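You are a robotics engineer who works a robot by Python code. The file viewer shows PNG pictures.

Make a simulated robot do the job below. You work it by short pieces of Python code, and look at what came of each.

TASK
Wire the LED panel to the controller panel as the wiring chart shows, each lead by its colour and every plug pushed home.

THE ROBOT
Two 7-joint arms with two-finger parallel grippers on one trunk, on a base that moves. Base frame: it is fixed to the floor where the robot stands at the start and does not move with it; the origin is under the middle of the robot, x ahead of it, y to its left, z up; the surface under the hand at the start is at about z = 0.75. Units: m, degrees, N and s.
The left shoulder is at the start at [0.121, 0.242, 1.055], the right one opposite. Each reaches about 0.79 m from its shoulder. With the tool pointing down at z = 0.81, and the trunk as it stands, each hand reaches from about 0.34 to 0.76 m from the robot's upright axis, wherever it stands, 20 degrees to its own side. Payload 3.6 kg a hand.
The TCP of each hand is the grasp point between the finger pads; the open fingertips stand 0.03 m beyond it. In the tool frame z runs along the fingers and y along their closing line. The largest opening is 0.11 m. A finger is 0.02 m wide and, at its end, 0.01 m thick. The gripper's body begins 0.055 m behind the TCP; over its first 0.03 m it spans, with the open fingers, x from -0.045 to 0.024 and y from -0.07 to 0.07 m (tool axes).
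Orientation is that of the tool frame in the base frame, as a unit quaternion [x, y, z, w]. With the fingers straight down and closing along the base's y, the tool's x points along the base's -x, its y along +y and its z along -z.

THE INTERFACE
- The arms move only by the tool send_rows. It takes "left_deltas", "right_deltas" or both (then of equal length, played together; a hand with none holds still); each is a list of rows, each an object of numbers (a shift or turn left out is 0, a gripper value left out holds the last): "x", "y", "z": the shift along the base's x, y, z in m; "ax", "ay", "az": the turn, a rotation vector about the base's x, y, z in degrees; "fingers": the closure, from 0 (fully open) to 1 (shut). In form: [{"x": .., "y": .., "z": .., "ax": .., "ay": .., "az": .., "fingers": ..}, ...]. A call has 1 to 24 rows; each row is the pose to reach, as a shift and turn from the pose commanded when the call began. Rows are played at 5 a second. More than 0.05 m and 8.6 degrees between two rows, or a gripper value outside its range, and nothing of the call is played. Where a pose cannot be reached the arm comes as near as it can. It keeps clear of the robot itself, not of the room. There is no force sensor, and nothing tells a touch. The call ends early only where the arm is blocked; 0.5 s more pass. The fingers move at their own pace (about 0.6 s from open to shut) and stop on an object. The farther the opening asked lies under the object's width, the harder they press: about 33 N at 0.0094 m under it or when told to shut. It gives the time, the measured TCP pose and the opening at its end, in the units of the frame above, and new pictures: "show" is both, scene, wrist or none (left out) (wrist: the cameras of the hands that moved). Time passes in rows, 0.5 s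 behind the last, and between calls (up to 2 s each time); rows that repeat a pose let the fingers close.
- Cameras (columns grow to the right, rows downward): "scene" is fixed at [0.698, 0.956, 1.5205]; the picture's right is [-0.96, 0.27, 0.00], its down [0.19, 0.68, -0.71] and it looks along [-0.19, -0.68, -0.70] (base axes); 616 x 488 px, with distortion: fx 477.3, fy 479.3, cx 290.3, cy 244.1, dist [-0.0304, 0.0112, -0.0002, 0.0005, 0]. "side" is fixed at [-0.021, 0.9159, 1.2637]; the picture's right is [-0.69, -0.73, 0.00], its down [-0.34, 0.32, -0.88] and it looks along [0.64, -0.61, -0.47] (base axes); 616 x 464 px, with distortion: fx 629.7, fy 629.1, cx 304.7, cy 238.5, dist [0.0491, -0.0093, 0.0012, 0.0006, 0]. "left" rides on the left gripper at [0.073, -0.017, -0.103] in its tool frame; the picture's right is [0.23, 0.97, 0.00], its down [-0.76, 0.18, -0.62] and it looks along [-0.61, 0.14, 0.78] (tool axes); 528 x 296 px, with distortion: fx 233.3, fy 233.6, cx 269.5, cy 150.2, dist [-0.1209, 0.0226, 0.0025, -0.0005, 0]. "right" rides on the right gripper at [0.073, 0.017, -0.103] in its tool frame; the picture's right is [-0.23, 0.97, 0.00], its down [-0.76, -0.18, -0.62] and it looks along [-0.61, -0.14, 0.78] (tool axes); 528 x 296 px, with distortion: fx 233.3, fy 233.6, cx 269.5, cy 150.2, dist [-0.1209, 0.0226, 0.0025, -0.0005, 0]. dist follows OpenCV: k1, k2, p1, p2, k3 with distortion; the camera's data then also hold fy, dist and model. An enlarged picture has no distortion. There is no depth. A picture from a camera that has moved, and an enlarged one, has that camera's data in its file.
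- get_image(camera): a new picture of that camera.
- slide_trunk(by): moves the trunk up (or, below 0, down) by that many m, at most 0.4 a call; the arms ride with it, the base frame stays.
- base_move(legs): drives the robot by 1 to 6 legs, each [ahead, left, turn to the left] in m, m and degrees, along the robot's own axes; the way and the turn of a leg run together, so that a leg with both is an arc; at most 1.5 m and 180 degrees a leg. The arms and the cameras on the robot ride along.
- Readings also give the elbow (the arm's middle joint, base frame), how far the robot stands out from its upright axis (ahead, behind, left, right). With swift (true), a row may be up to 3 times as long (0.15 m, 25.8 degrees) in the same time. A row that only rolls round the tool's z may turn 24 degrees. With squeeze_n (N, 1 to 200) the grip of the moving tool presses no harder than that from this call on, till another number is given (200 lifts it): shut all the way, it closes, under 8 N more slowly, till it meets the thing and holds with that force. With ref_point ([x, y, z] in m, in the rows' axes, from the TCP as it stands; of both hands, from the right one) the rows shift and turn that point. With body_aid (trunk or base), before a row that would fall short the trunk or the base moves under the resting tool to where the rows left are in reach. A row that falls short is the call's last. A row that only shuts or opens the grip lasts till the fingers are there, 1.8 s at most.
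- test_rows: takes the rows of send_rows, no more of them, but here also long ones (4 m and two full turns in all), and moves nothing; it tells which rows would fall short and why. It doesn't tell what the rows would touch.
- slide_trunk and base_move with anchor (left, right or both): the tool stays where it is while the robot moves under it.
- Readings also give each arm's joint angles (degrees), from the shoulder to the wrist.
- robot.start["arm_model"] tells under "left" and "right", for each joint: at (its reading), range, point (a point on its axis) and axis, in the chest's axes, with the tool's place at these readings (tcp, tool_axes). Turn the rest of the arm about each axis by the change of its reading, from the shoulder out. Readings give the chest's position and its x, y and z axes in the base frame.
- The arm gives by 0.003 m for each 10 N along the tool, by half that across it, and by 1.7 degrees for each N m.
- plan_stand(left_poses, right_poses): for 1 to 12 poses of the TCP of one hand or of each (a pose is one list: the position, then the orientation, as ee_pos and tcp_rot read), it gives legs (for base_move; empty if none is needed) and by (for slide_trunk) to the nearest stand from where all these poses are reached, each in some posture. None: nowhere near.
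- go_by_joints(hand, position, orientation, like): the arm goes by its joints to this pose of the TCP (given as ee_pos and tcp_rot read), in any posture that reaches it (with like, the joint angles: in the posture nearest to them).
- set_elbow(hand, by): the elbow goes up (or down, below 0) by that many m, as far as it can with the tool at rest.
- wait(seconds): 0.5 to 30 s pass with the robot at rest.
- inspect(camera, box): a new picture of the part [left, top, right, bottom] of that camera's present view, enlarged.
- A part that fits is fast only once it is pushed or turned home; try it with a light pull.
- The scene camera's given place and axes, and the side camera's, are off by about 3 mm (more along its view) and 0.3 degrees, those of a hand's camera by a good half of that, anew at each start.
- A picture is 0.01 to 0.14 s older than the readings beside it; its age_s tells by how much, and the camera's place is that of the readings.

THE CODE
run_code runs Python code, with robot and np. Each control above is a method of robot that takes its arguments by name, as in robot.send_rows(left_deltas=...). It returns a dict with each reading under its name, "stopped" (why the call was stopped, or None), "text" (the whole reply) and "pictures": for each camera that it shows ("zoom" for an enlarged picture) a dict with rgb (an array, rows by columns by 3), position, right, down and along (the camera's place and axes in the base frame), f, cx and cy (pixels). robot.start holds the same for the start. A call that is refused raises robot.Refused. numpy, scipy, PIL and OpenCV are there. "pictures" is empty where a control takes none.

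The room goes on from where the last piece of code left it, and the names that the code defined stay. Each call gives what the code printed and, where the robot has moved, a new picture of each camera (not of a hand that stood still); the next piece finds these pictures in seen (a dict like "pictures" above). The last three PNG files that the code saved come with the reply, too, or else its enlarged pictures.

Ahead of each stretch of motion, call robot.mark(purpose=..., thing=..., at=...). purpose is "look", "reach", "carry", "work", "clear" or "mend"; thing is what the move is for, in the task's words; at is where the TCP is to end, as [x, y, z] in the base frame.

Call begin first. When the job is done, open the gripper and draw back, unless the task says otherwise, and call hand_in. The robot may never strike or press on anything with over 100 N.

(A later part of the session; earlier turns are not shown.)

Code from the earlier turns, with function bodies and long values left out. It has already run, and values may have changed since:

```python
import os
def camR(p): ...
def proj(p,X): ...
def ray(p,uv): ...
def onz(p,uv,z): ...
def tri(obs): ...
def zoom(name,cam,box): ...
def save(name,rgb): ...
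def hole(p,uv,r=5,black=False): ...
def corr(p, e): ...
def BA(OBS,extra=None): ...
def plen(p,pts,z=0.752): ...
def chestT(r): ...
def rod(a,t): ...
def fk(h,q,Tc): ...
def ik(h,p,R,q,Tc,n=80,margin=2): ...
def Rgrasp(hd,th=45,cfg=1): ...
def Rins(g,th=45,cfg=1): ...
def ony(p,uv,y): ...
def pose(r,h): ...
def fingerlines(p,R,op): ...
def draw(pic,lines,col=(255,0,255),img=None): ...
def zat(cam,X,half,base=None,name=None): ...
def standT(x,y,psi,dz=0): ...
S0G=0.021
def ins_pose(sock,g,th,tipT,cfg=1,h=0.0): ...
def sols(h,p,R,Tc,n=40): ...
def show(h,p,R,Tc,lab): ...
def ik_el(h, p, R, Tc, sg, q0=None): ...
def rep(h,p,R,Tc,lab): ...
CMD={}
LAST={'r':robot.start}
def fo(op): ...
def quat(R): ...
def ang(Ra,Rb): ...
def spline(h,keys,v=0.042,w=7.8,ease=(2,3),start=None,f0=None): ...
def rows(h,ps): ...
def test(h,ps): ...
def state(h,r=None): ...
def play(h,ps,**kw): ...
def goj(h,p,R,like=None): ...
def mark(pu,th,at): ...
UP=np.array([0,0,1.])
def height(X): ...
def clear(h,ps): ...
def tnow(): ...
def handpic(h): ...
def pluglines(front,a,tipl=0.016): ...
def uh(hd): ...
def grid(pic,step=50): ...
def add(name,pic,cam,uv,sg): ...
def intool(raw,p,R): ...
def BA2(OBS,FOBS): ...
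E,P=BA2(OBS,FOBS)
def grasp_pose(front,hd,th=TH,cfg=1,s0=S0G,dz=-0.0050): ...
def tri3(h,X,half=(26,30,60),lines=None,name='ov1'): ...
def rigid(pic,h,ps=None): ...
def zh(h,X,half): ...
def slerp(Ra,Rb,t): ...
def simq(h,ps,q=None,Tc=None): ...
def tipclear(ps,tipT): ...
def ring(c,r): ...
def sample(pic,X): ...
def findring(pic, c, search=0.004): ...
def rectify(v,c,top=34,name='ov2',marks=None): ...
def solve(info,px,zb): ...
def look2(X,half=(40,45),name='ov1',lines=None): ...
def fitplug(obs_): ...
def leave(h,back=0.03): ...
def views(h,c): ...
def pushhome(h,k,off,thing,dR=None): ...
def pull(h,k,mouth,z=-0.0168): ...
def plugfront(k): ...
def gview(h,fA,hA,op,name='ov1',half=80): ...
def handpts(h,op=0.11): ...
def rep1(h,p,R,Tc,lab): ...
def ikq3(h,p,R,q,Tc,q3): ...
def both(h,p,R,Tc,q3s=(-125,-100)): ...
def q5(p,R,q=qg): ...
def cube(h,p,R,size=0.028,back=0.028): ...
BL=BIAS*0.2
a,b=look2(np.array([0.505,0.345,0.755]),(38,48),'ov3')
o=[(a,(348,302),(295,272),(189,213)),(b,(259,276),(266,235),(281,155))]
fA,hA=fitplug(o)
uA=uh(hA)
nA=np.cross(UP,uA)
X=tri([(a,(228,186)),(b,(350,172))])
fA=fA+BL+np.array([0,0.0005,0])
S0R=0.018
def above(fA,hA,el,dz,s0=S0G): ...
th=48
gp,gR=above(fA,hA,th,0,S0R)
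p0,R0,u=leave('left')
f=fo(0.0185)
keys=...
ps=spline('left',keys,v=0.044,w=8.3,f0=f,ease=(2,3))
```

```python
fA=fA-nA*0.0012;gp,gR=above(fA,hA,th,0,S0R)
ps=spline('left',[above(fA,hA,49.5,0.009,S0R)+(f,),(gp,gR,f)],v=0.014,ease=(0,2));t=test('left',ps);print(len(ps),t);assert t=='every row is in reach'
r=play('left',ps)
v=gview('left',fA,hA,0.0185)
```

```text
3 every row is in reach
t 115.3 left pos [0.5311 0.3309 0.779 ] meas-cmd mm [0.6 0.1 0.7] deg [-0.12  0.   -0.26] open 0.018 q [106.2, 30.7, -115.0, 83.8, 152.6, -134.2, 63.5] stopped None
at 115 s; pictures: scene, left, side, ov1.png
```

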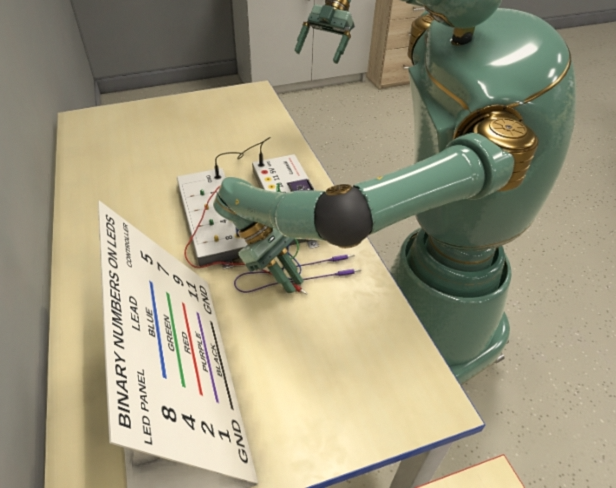

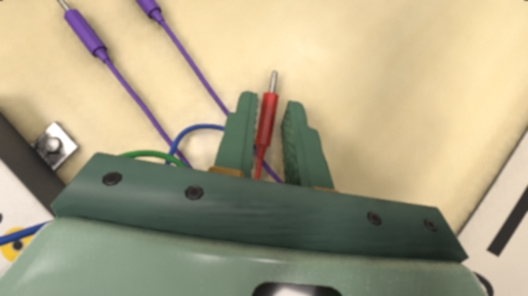

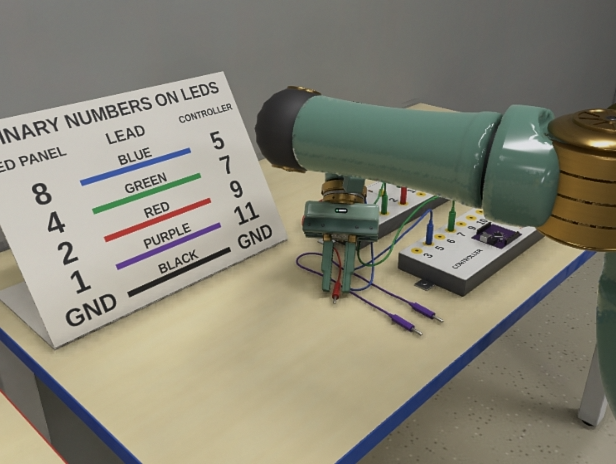

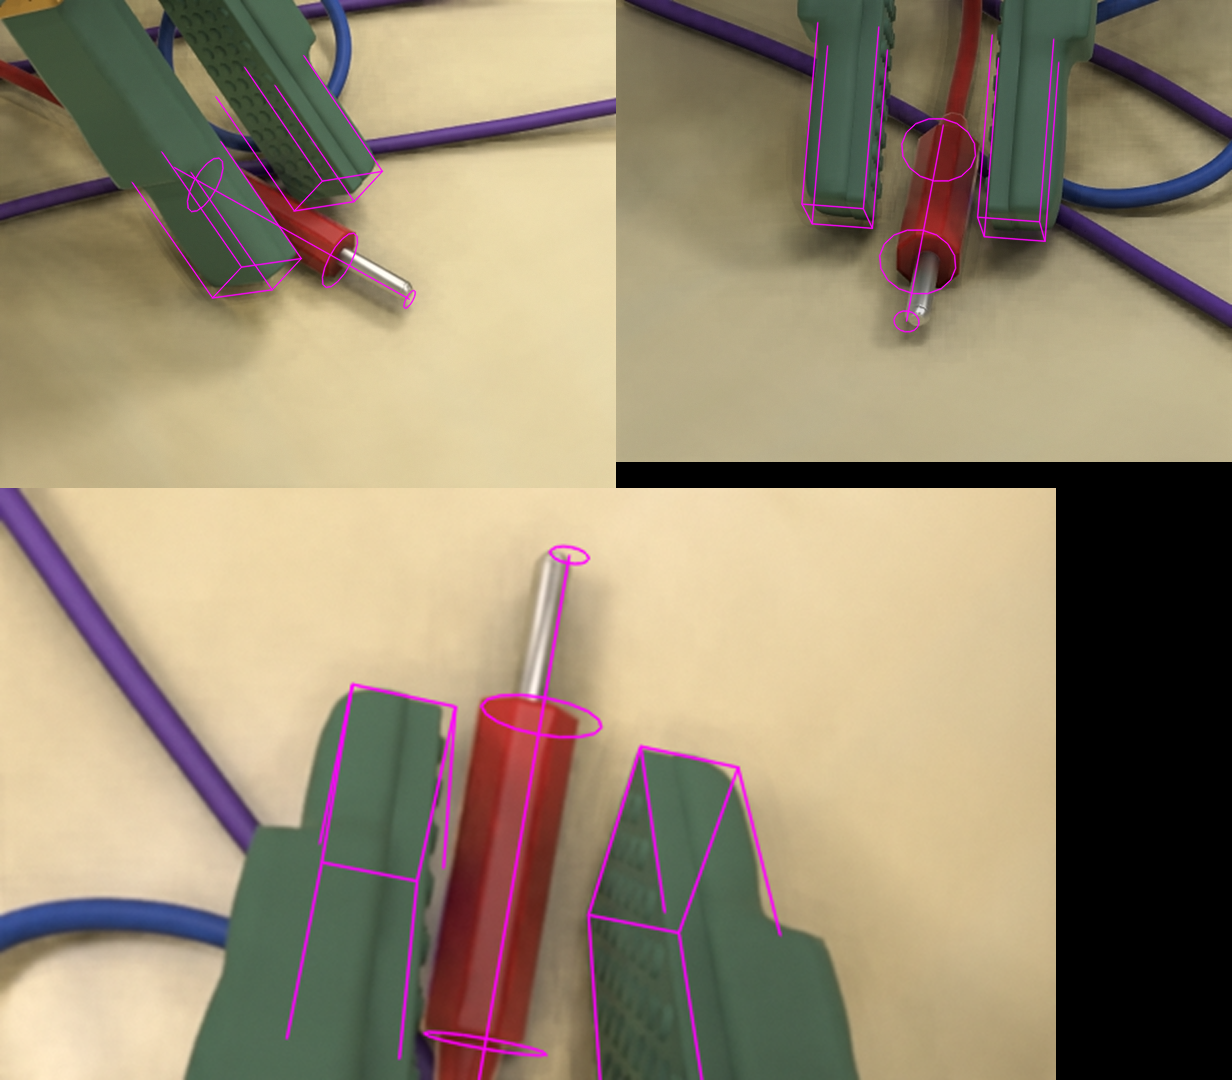

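```python
r=play('left',[(gp,gR,1.0)])
v=gview('left',fA,hA,r['left_opening'])
tipT=gR.T@(fA+uh(hA)*0.0172-gp)
ip,iR=ins_pose(P['C9']+BL,-20,th,tipT,h=0.006)
keys=[above(fA,hA,58,0.05,S0R)+(1,),(np.array([0.53,0.32,0.96]),slerp(gR,iR,0.4),1),(np.array([0.50,0.17,1.0]),slerp(gR,iR,0.9),1),(ip+[0.01,0,0.12],iR,1),(ip+UP*0.05,iR,1),(ip,iR,1)]
ps=spline('left',keys,v=0.044,w=8.4);print(ang(gR,iR),len(ps),clear('left',ps),tipclear(ps,tipT));print(simq('left',ps)[::2]);print(test('left',ps+[(ip-UP*0.027,iR,1)]))
```

```text
t 115.8 left pos [0.5298 0.3316 0.7787] meas-cmd mm [-0.7  0.8  0.4] deg [-0.03  0.08 -0.15] open 0.0089 q [106.2, 30.8, -115.0, 83.7, 152.6, -134.2, 63.4] stopped None
94.26040361730371 18 [12, 38, 76, 112, 143, 165, 181, 191, 199, 204, 175, 173, 110, 128, 88, 57, 36, 25] [ 17  40  73 105 132 150 163 172 179 184 188 185 137 108  68  37  16   6]
[[ 108   33 -114   87  152 -133   64    1]
 [ 117   42 -109  100  149 -129   68    1]
 [ 125   48 -103  109  147 -124   75    1]
 [ 128   49  -97  117  138 -116   83    1]
 [ 128   47  -93  124  125 -107   95    1]
 [ 129   39  -93  130  108 -102  113    1]
 [ 127   23  -99  130   93 -105  136    1]
 [ 120   13 -107  128   81 -108  149    1]
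 [ 113   11 -113  126   72 -108  152    1]]
every row is in reach
at 116 s; pictures: scene, left, side, ov1.png
```

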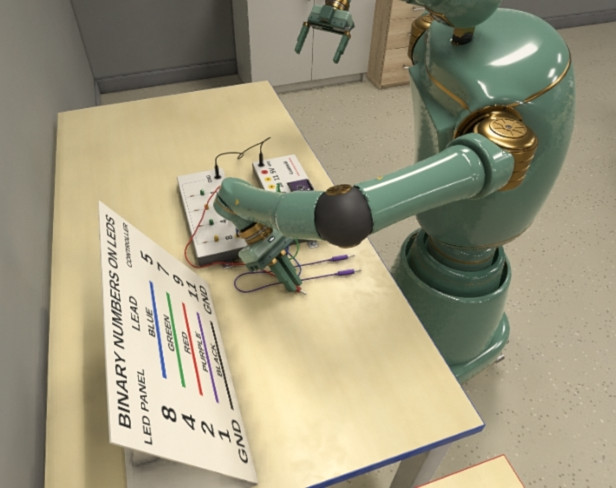

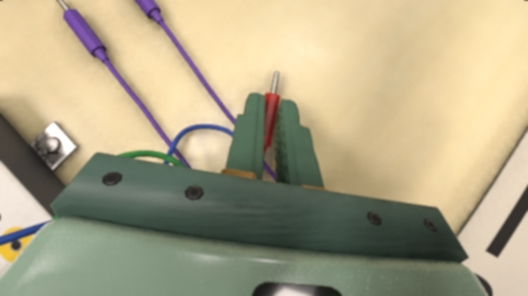

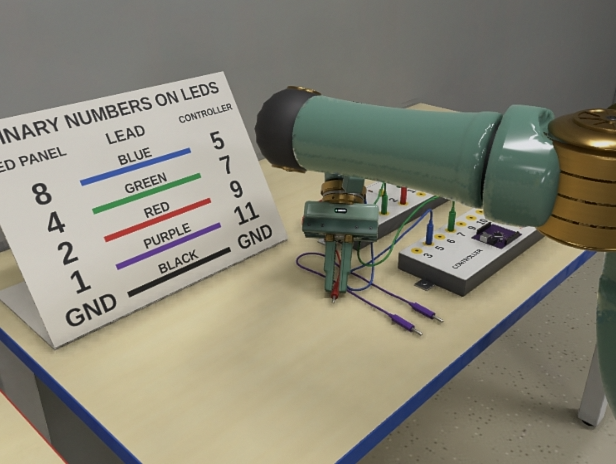

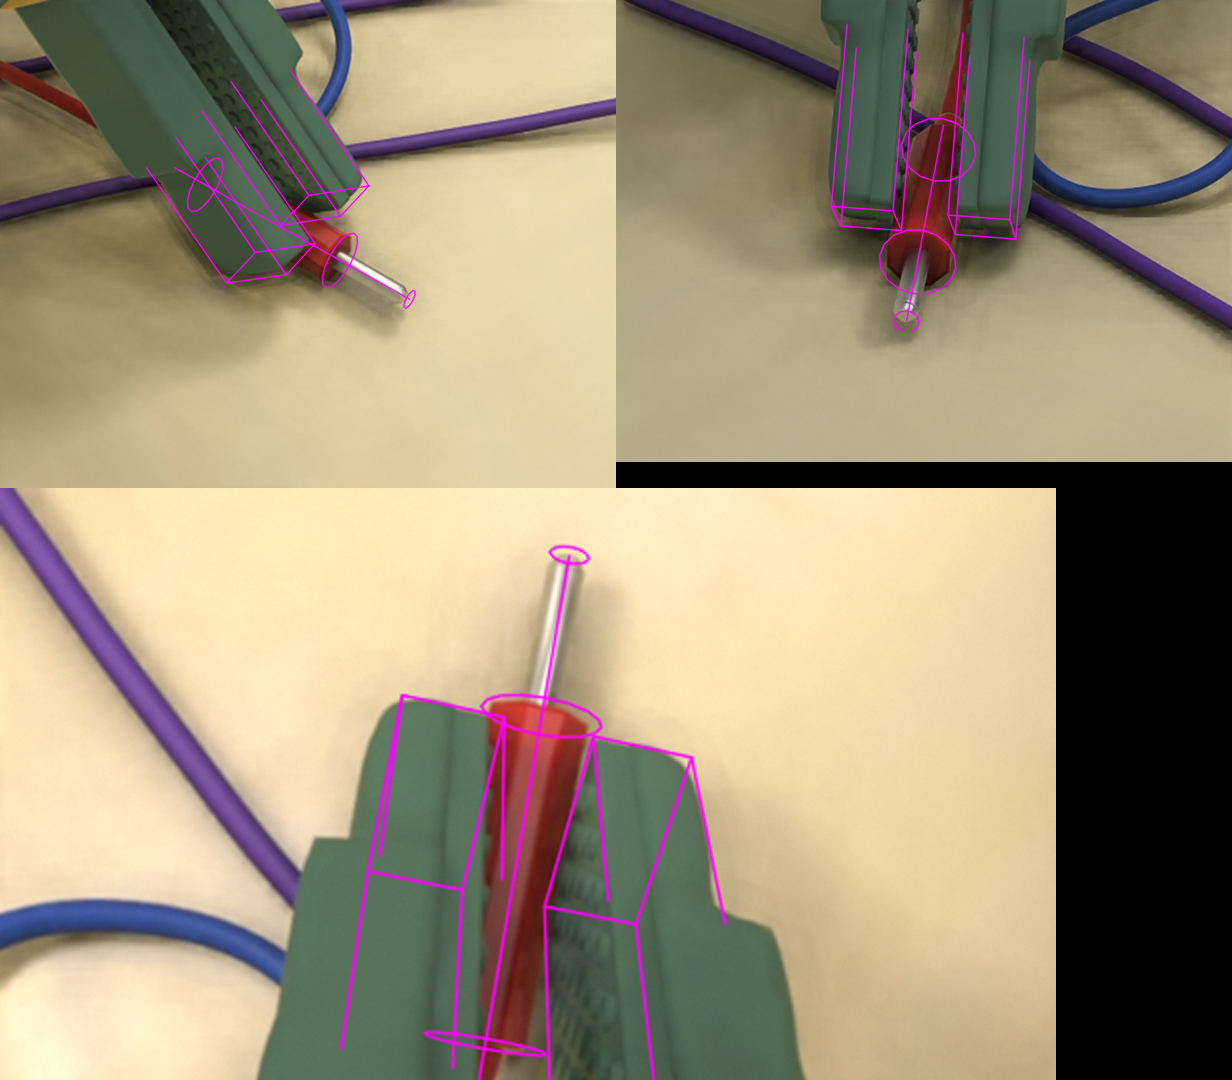

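```python
mark('carry','red lead, plug to controller socket 9',ip)
r=play('left',ps)
v=views('left',P['C9']);info=rectify(v,P['C9'])
a,b=look2(np.array([0.55,0.14,0.8]),(90,120),'ov1')
```

```text
t 119.8 left pos [0.4695 0.076  0.8352] meas-cmd mm [-0.4 -1.9 -1.2] deg [0.21 0.04 0.29] open 0.0088 q [111.7, 11.1, -112.5, 125.6, 71.9, -109.2, 152.6] stopped None
scene ring seen at [0.1  0.55 0.  ] r 9.02 lat [-0.97  0.23  0.  ] elev 39
side ring seen at [-0.62  0.83  0.  ] r 9.06 lat [-0.85 -0.52  0.  ] elev 26
left ring seen at [-0.86  1.33  0.  ] r 8.94 lat [-0.22 -0.97  0.  ] elev 25
at 120 s; pictures: scene, left, side, ov2.png, ov1.png
```

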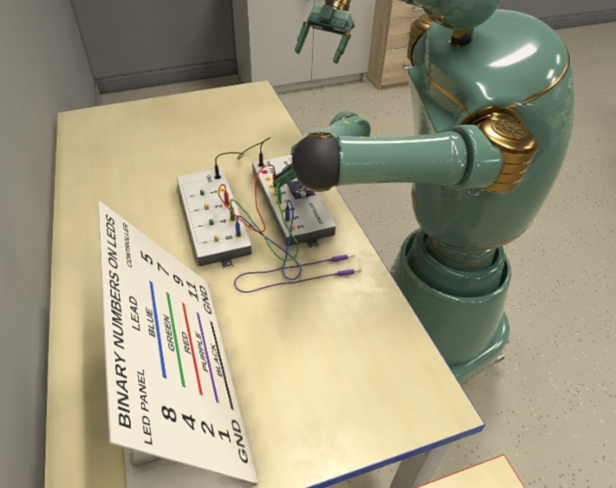

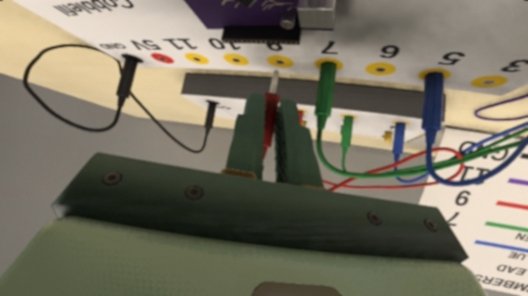

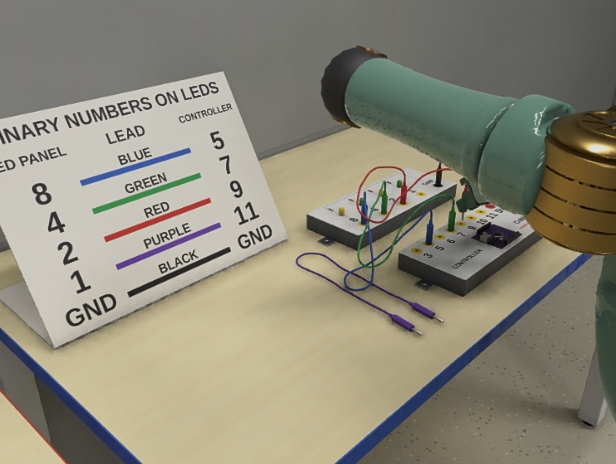

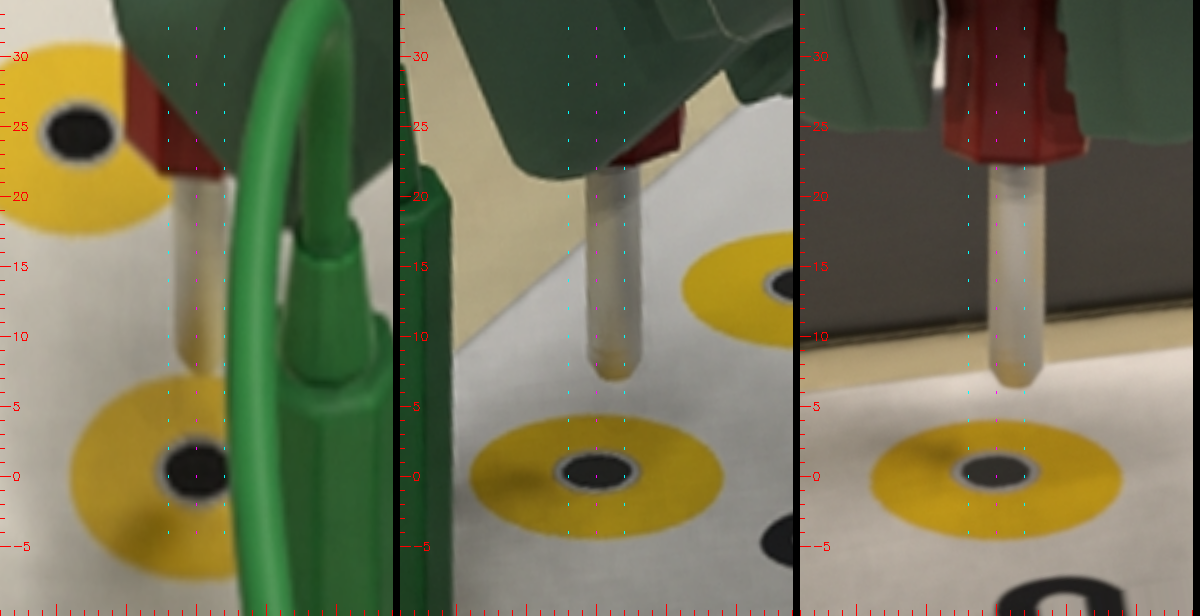

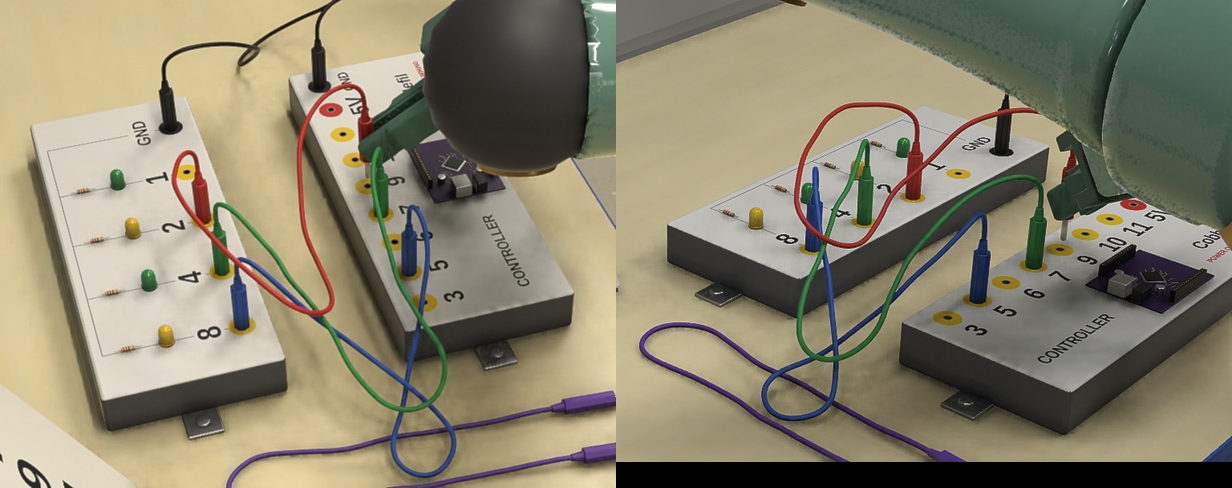

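```python
off=solve(info,[200.5,614,1016.5],[7.0,6.8,6.3])
mouth=pushhome('left','C9',off,'red lead, plug into controller socket 9')
if LAST['r']['left_ee_pos'][2]-CMD['left'][0][2]<0.0055: pull('left','C9',mouth,z=-0.0165)
a,b=look2(np.array([0.43,0.31,0.755]),(48,62),'ov3')
```

```text
tip-hole mm [-0.6495 -1.3484  6.8153] resid (sigmas) [ 0.0121  0.6319 -0.2043 -0.2503 -0.0466 -0.3816]
t 121.7 left pos [0.4694 0.0792 0.8127] meas-cmd mm [-1.1 -0.1  4.2] deg [-0.41 -0.48  0.07] open 0.0088 q [108.1, 11.1, -115.0, 124.4, 66.4, -108.7, 153.4] stopped None
scene ring seen at [0.05 0.55 0.  ] r 9.09 lat [-0.97  0.23  0.  ] elev 39
side ring seen at [-0.53  0.84  0.  ] r 9.14 lat [-0.85 -0.52  0.  ] elev 26
left ring seen at [ 3.61 -2.98  0.  ] r 9.14 lat [-0.25 -0.97  0.  ] elev 15
t 122.2 left pos [0.4697 0.0791 0.8129] meas-cmd mm [-0.8 -0.2 -0.1] deg [-0.22  0.01  0.12] open 0.0088 q [108.3, 11.3, -114.7, 124.5, 66.9, -108.4, 152.9] stopped None
scene ring seen at [0.12 0.55 0.  ] r 9.03 lat [-0.97  0.23  0.  ] elev 39
side ring seen at [-0.52  0.84  0.  ] r 9.14 lat [-0.85 -0.52  0.  ] elev 26
left ring seen at [0.63 0.81 0.  ] r 9.11 lat [-0.23 -0.97  0.  ] elev 17
at 122 s; pictures: scene, left, side, ov1.png, ov2.png, ov3.png
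```

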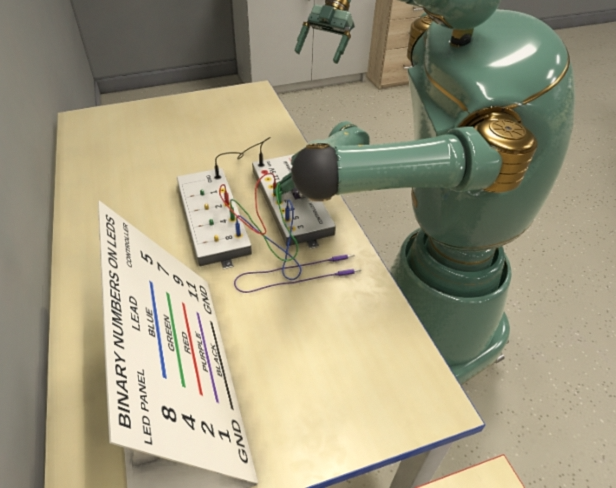

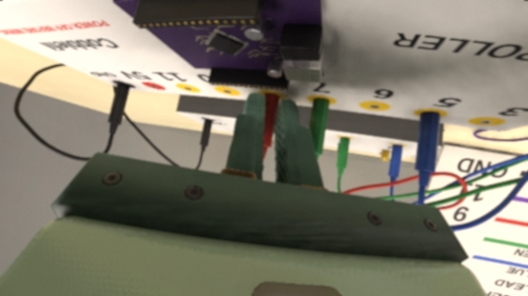

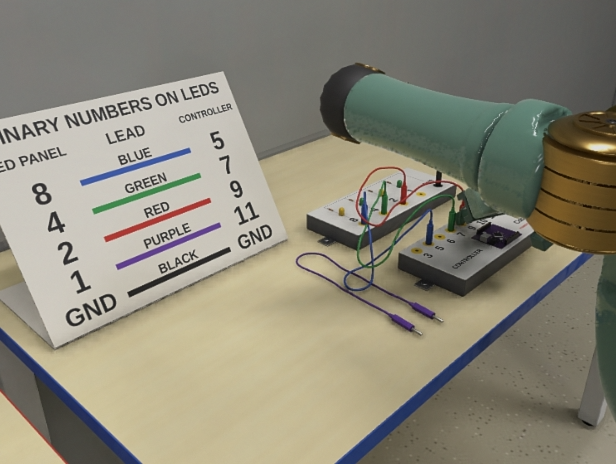

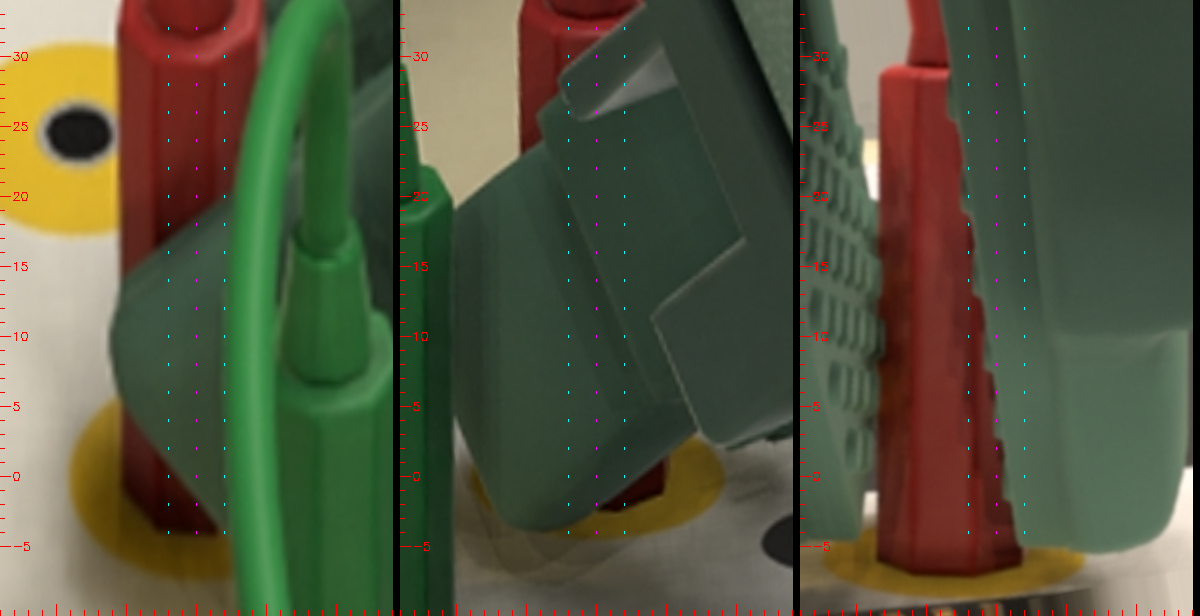

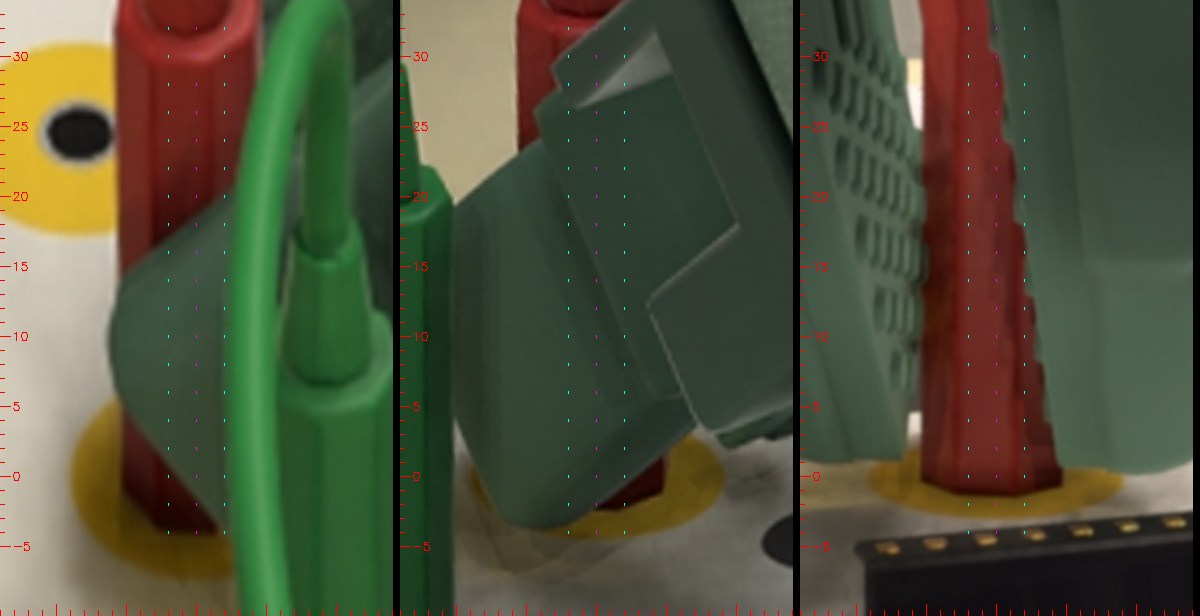

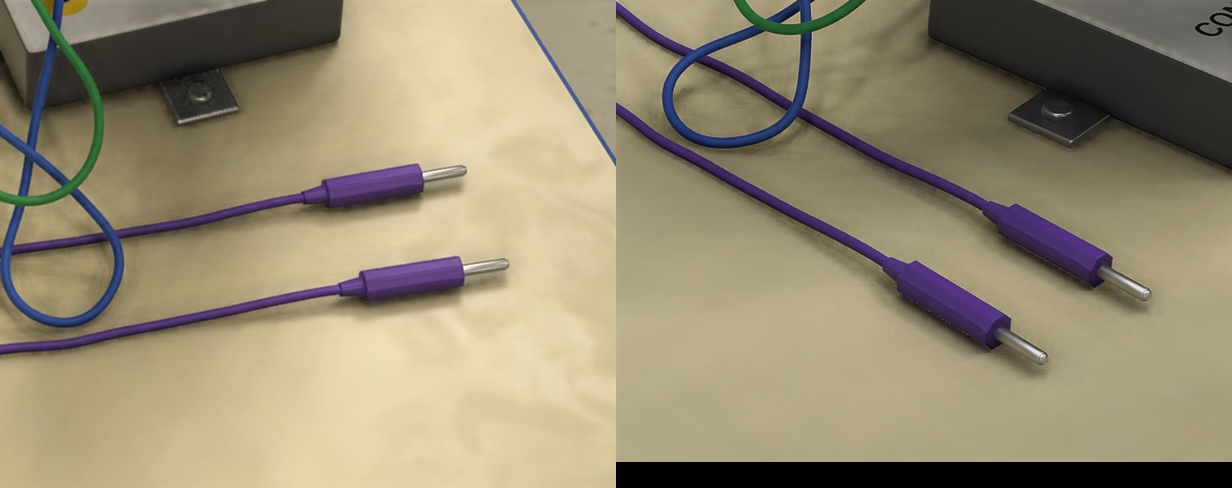

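```python
fA,hA=fitplug([(a,(466,170),(423,178),(326,193)),(b,(533,295),(483,272),(387,221))]);fA=fA+BL
th=48;gp,gR=above(fA,hA,th,0)
p0,R0,u=leave('left');f0=fo(0.017);f=fo(0.026)
keys=[(p0-u*0.025+UP*0.03,R0,f0),(p0-u*0.035+UP*0.11,slerp(R0,gR,0.1),f0),(np.array([0.42,0.2,0.94]),slerp(R0,Rgrasp(hA,80),0.8),f),above(fA,hA,64,0.10)+(f,),above(fA,hA,52,0.03)+(f,),(gp,gR,f)]
ps=spline('left',keys,v=0.044,w=8.3,f0=f0,ease=(2,4));print(len(ps),clear('left',ps));print(simq('left',ps)[::2]);print(test('left',ps))
print([round(float((handpts('left',.02)@R.T+p)[:,2].min()),3) for p,R,_ in ps]);print(np.array([p for p,_,_ in ps])[::2])
```

```text
front [0.3833 0.2906] heading 178.8 resid px [ 1.1 -0.6 -3.   0.3  0.2  3.1 -0.2  2.   0.3 -1.3  2.  -0.4]
16 [-33, 6, 65, 89, 99, 116, 118, 116, 110, 96, 108, 81, 49, 24, 7, 0]
[[ 110   11 -114  127   70 -111  155    1]
 [ 119   13 -104  132   89 -111  154    1]
 [ 124   23  -96  132  109 -105  144    1]
 [ 125   32  -93  130  126 -103  136    1]
 [ 122   41  -94  128  140 -103  128    1]
 [ 116   50  -98  125  149 -106  118    1]
 [ 106   51 -101  116  152 -107  108    1]
 [  99   49 -103  108  152 -107  102    1]]
every row is in reach
[0.797, 0.822, 0.862, 0.886, 0.895, 0.9, 0.901, 0.9, 0.893, 0.878, 0.859, 0.832, 0.799, 0.774, 0.758, 0.749]
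[[0.4625 0.0822 0.8245]
 [0.4413 0.0906 0.8916]
 [0.432  0.1271 0.9272]
 [0.4247 0.1715 0.9334]
 [0.4176 0.2198 0.9237]
 [0.4114 0.2699 0.8904]
 [0.4129 0.2904 0.8297]
 [0.4163 0.2903 0.7869]]
at 122 s; pictures: scene, side
```

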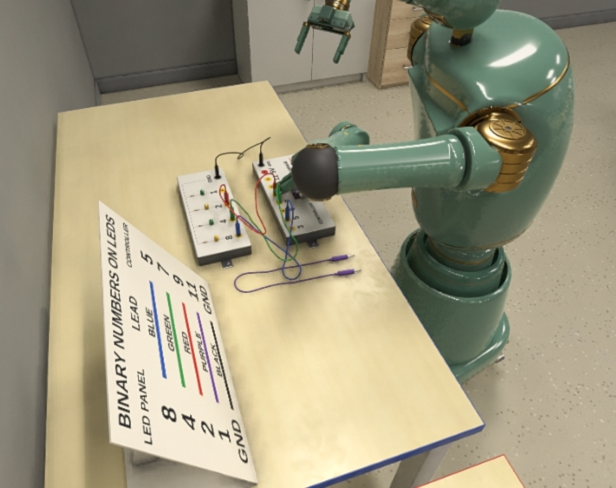

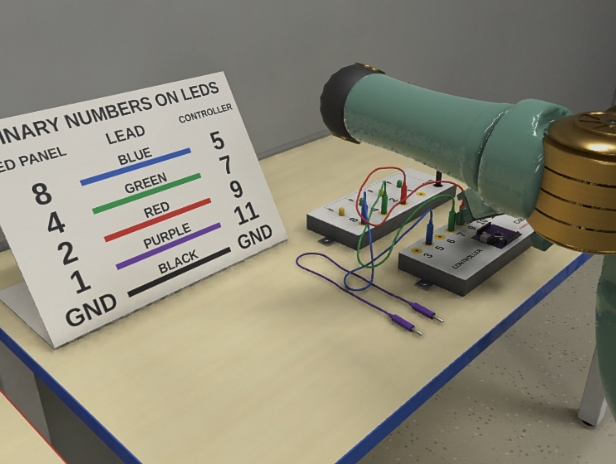

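```python
mark('clear','red lead, plug in controller socket 9',keys[0][0])
play('left',[(p0,R0,f0)])
mark('reach','purple lead, first plug',gp)
r=play('left',ps)
v=gview('left',fA,hA,0.026)
```

```text
t 122.8 left pos [0.4698 0.0799 0.8123] meas-cmd mm [-0.7  0.6 -0.7] deg [-0.16  0.1   0.  ] open 0.0171 q [108.3, 11.5, -114.6, 124.5, 66.9, -108.1, 152.5] stopped None
t 126.4 left pos [0.4152 0.2914 0.7789] meas-cmd mm [-1.7  1.1  0.6] deg [-0.09  0.09 -0.04] open 0.0251 q [97.6, 47.3, -103.8, 105.4, 152.0, -106.2, 99.5] stopped None
at 126 s; pictures: scene, left, side, ov1.png
```

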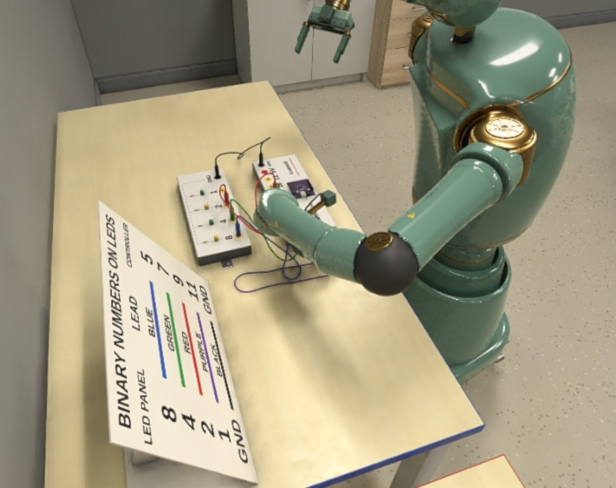

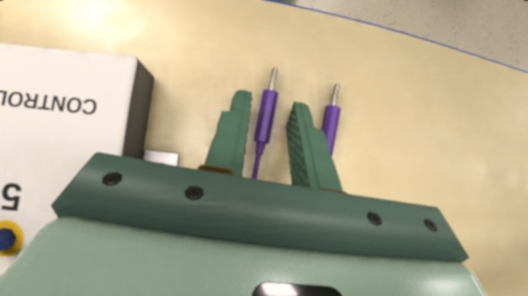

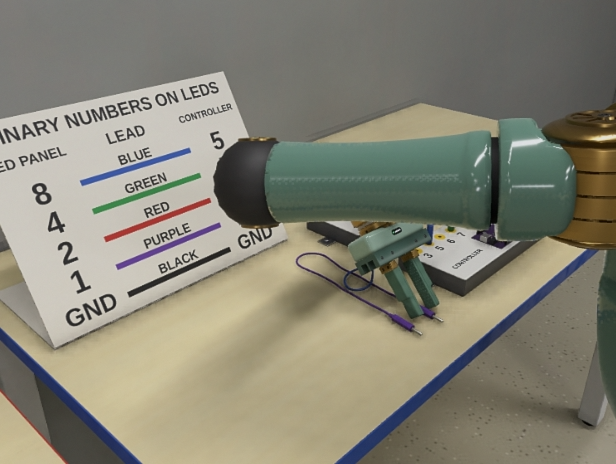

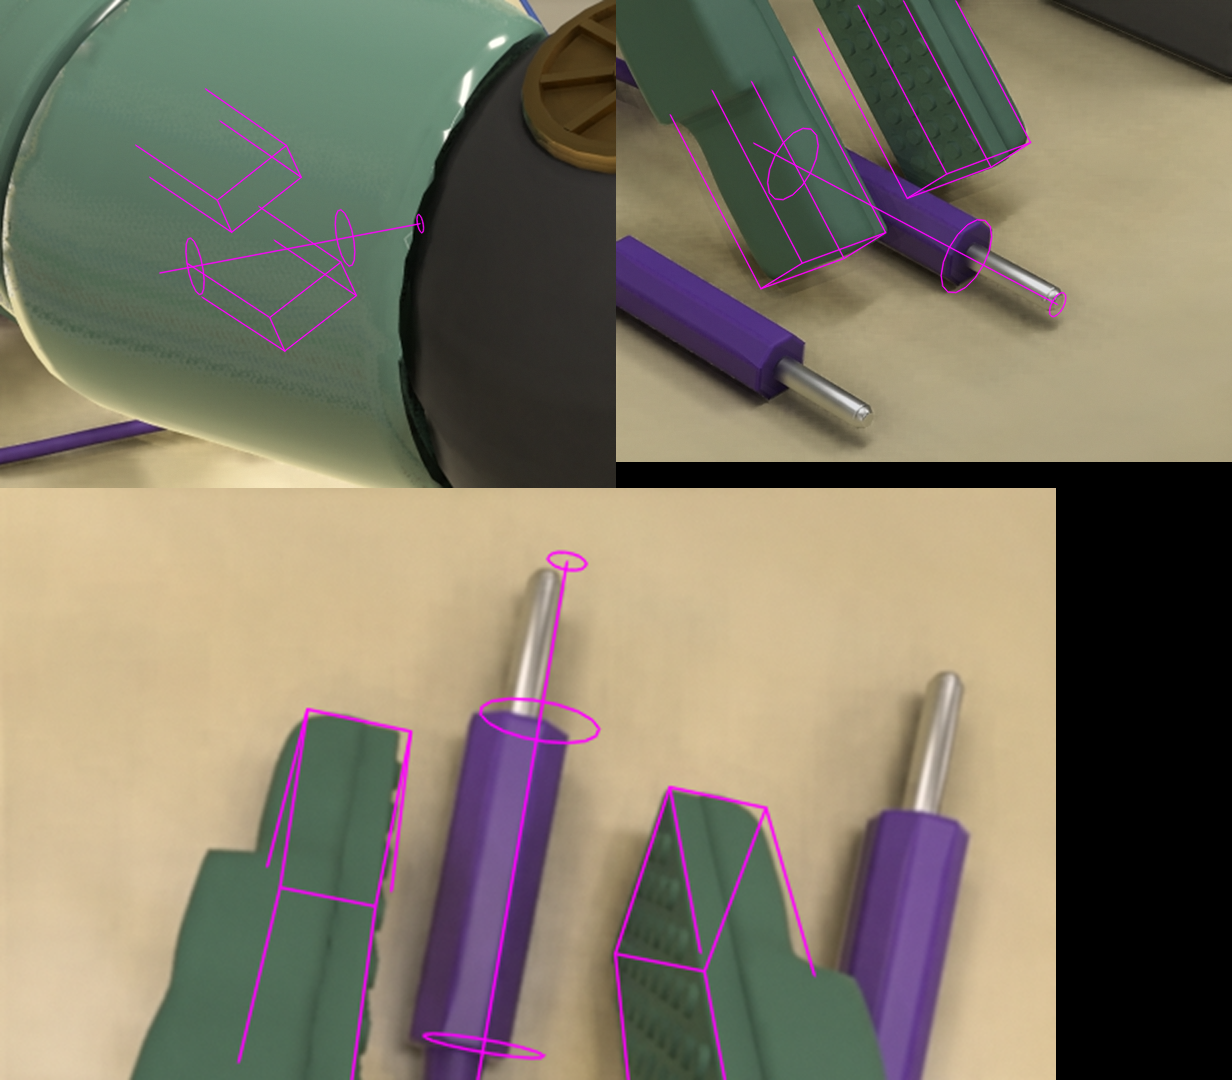

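```python
r=play('left',[(gp,gR,1.0)]);assert 0.008<r['left_opening']<0.0115
tipT=gR.T@(fA+uh(hA)*0.016-gp)
ip,iR=ins_pose(P['C11']+BL,-20,th,tipT,h=0.006)
mid=(np.array([0.41,0.365,0.91]),slerp(gR,iR,0.4))
ps=spline('left',[above(fA,hA,55,0.035)+(1,),(np.array([0.41,0.36,0.85]),slerp(gR,iR,0.22),1),mid+(1,)],v=0.04,w=8.3,ease=(2,1));t=test('left',ps);print(len(ps),t);assert t=='every row is in reach'
mark('carry','purple lead, plug to controller socket 11',ip)
r=play('left',ps)
a,b=look2(np.array([0.50,0.3,0.79]),(90,120),'ov1')
```

```text
t 127.1 left pos [0.4151 0.2912 0.7789] meas-cmd mm [-1.8  0.9  0.6] deg [ 0.13  0.2  -0.12] open 0.0091 q [97.7, 47.2, -103.9, 105.4, 152.2, -106.2, 99.6] stopped None
7 every row is in reach
t 129.0 left pos [0.4106 0.3651 0.9108] meas-cmd mm [0.6 0.1 0.8] deg [0.2  0.1  0.05] open 0.0091 q [119.4, 74.0, -93.8, 139.0, 142.3, -111.8, 107.1] stopped None
at 130 s; pictures: scene, left, side, ov1.png
```

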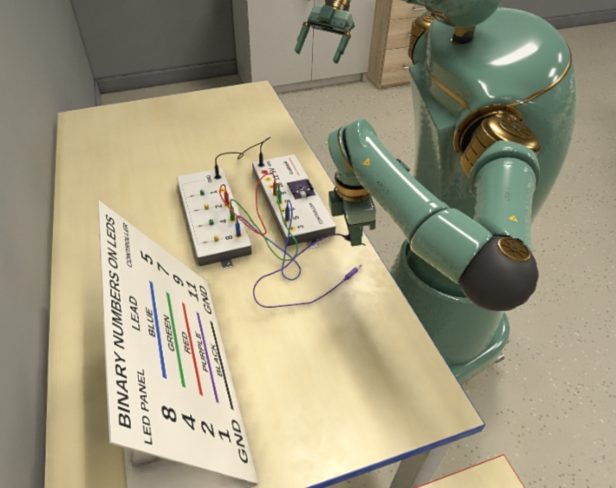

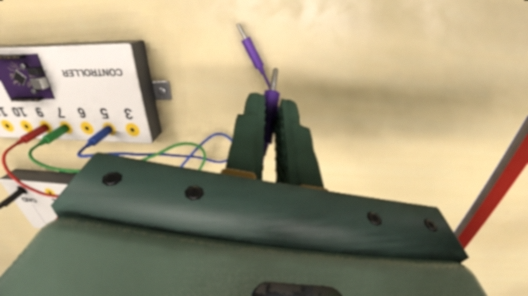

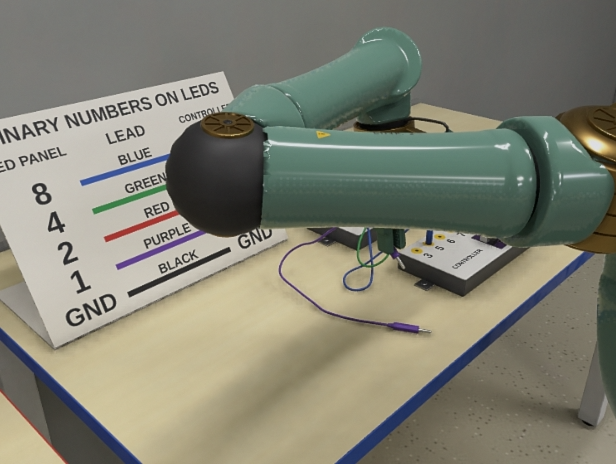

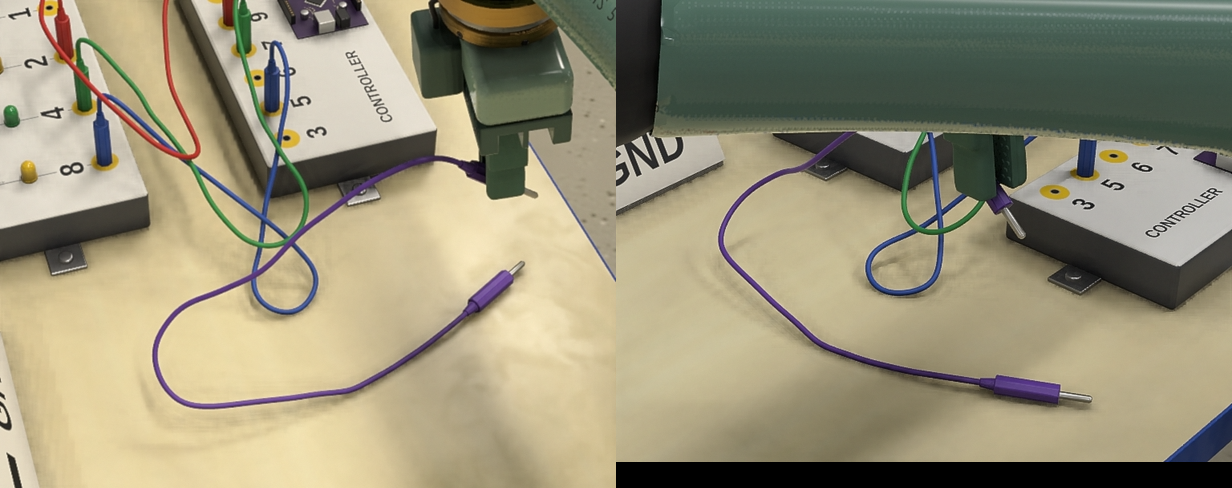

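```python
keys=[(np.array([0.435,0.22,0.905]),slerp(gR,iR,0.62),1),(np.array([0.43,0.06,0.89]),slerp(gR,iR,0.95),1),(ip+[-0.005,0,0.035],iR,1),(ip,iR,1)]
ps=spline('left',keys,v=0.04,w=8.3,ease=(1,3));print(len(ps),clear('left',ps));print(np.array([p+R@tipT for p,R,_ in ps]));print(simq('left',ps)[::2]);print(test('left',ps+[(ip-UP*0.027,iR,1)]))
```

```text
12 [128, 126, 124, 90, 86, 83, 66, 63, 56, 54, 37, 27]
[[0.3886 0.3463 0.8605]
 [0.3993 0.307  0.8569]
 [0.4096 0.2674 0.8534]
 [0.4193 0.2276 0.8501]
 [0.428  0.1876 0.847 ]
 [0.4353 0.1472 0.8439]
 [0.4415 0.1068 0.8409]
 [0.4508 0.0666 0.8374]
 [0.4685 0.0298 0.8311]
 [0.486  0.0115 0.8158]
 [0.4926 0.0066 0.7981]
 [0.4944 0.0061 0.7885]]
[[ 119   70  -93  139  138 -109  109    1]
 [ 117   54  -93  140  123 -102  121    1]
 [ 117   37  -95  138  109 -103  134    1]
 [ 117   19 -100  133   96 -108  148    1]
 [ 114    5 -104  121   84 -112  151    1]
 [ 108    3 -107  113   74 -108  146    1]]
every row is in reach
at 131 s; pictures: scene, side
```

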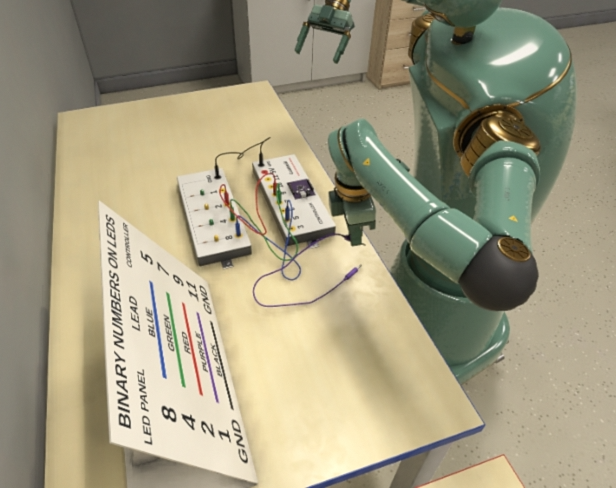

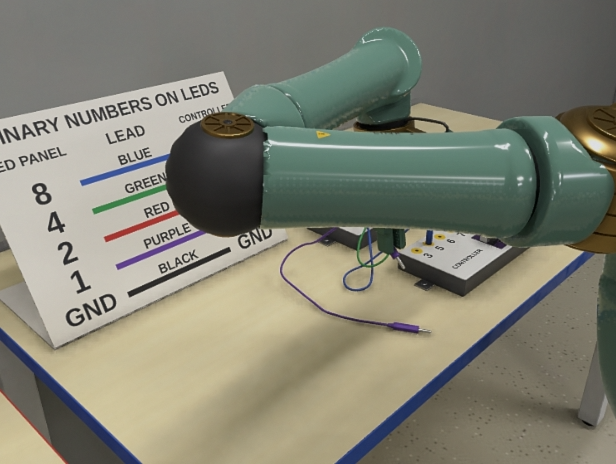

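```python
r=play('left',ps)
v=views('left',P['C11']);info=rectify(v,P['C11'])
a,b=look2(np.array([0.50,0.2,0.79]),(100,130),'ov1')
```

```text
t 133.5 left pos [0.4707 0.0157 0.8394] meas-cmd mm [-2.1  1.7  1.3] deg [-0.02 -0.03  0.21] open 0.009 q [107.7, 2.7, -107.5, 113.1, 73.2, -109.1, 147.3] stopped None
scene ring seen at [0.16 0.77 0.  ] r 9.04 lat [-0.98  0.21  0.  ] elev 37
side ring seen at [-0.59  0.9   0.  ] r 9.06 lat [-0.87 -0.49  0.  ] elev 25
left ring seen at [-1.18 -0.51  0.  ] r 8.88 lat [-0.24 -0.97  0.  ] elev 26
at 134 s; pictures: scene, left, side, ov2.png, ov1.png
```

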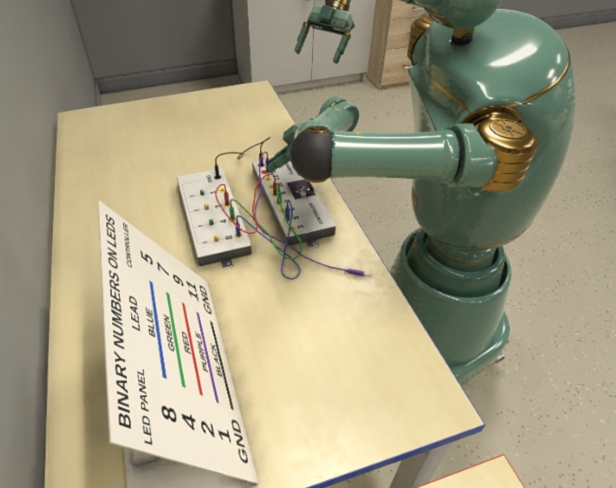

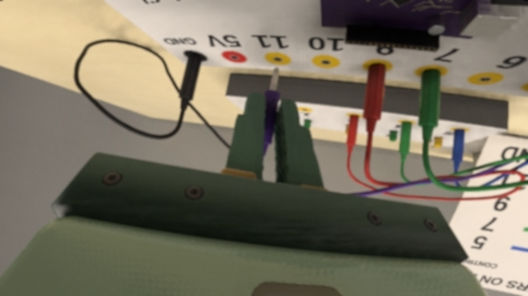

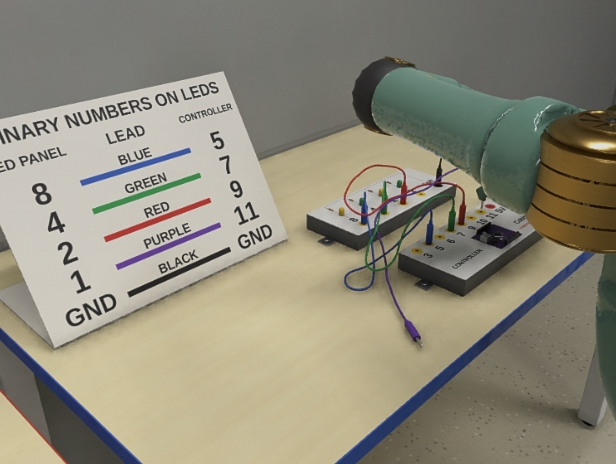

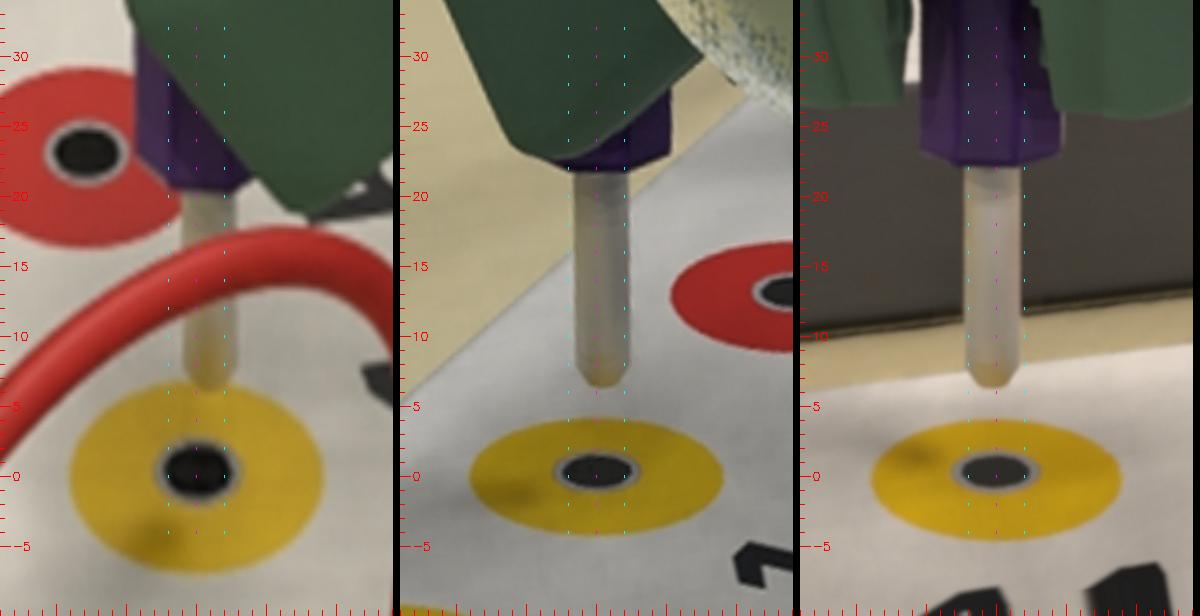

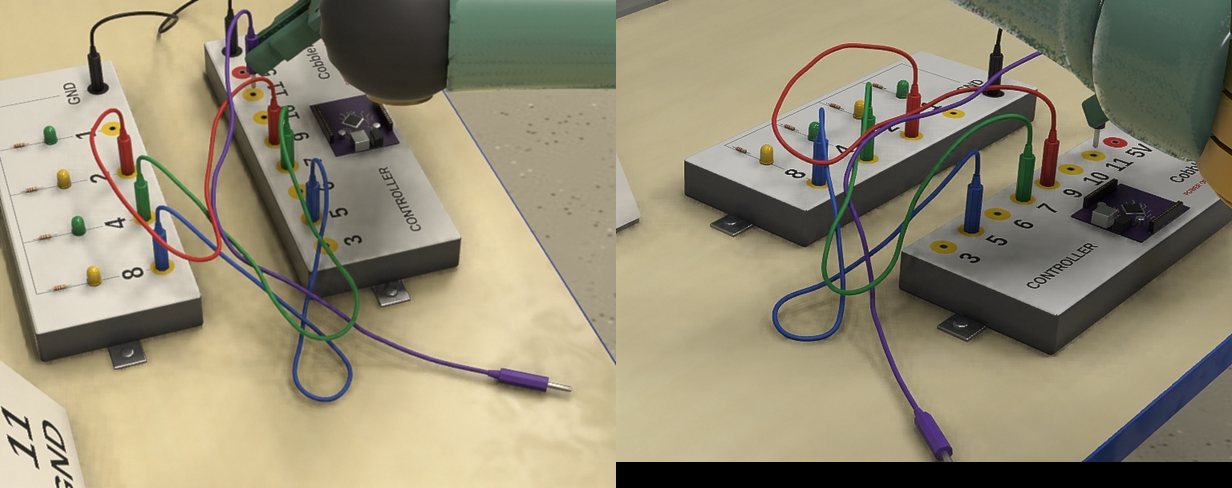

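```python
off=solve(info,[209,602,993],[5.8,6.3,6.3])
mouth=pushhome('left','C11',off,'purple lead, plug into controller socket 11')
if LAST['r']['left_ee_pos'][2]-CMD['left'][0][2]<0.0055: pull('left','C11',mouth,z=-0.0165)
os.remove('ov1.png')
a,b=look2(np.array([0.525,0.235,0.80]),(46,55),'ov3')
a2,b2=look2(np.array([0.39,0.34,0.755]),(32,42),'ov4')
```

```text
tip-hole mm [-0.7942  0.446   7.0326] resid (sigmas) [-0.3866  0.8968  0.279  -0.3043 -0.3138 -0.5925]
t 135.8 left pos [0.4713 0.0147 0.8144] meas-cmd mm [-2.3  1.2  4.3] deg [-0.19 -0.41  0.15] open 0.009 q [104.5, 2.1, -109.7, 111.2, 68.8, -108.1, 147.5] stopped None
scene ring seen at [0.16 0.78 0.  ] r 9.05 lat [-0.98  0.21  0.  ] elev 37
side ring seen at [-0.58  0.9   0.  ] r 9.07 lat [-0.87 -0.49  0.  ] elev 25
left ring seen at [-0.88 -5.53  0.  ] r 10.1 lat [-0.27 -0.96  0.  ] elev 16
t 136.4 left pos [0.4716 0.0146 0.8146] meas-cmd mm [-2.   1.1  0. ] deg [0.05 0.07 0.1 ] open 0.009 q [104.6, 2.2, -109.5, 111.3, 69.3, -107.9, 147.1] stopped None
scene ring seen at [0.14 0.77 0.  ] r 9.07 lat [-0.98  0.21  0.  ] elev 37
side ring seen at [-0.58  0.91  0.  ] r 9.07 lat [-0.87 -0.49  0.  ] elev 25
left ring seen at [ 0.1  -0.79  0.  ] r 9.0 lat [-0.23 -0.97  0.  ] elev 18
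at 136 s; pictures: scene, left, side, ov2.png, ov3.png, ov4.png
```

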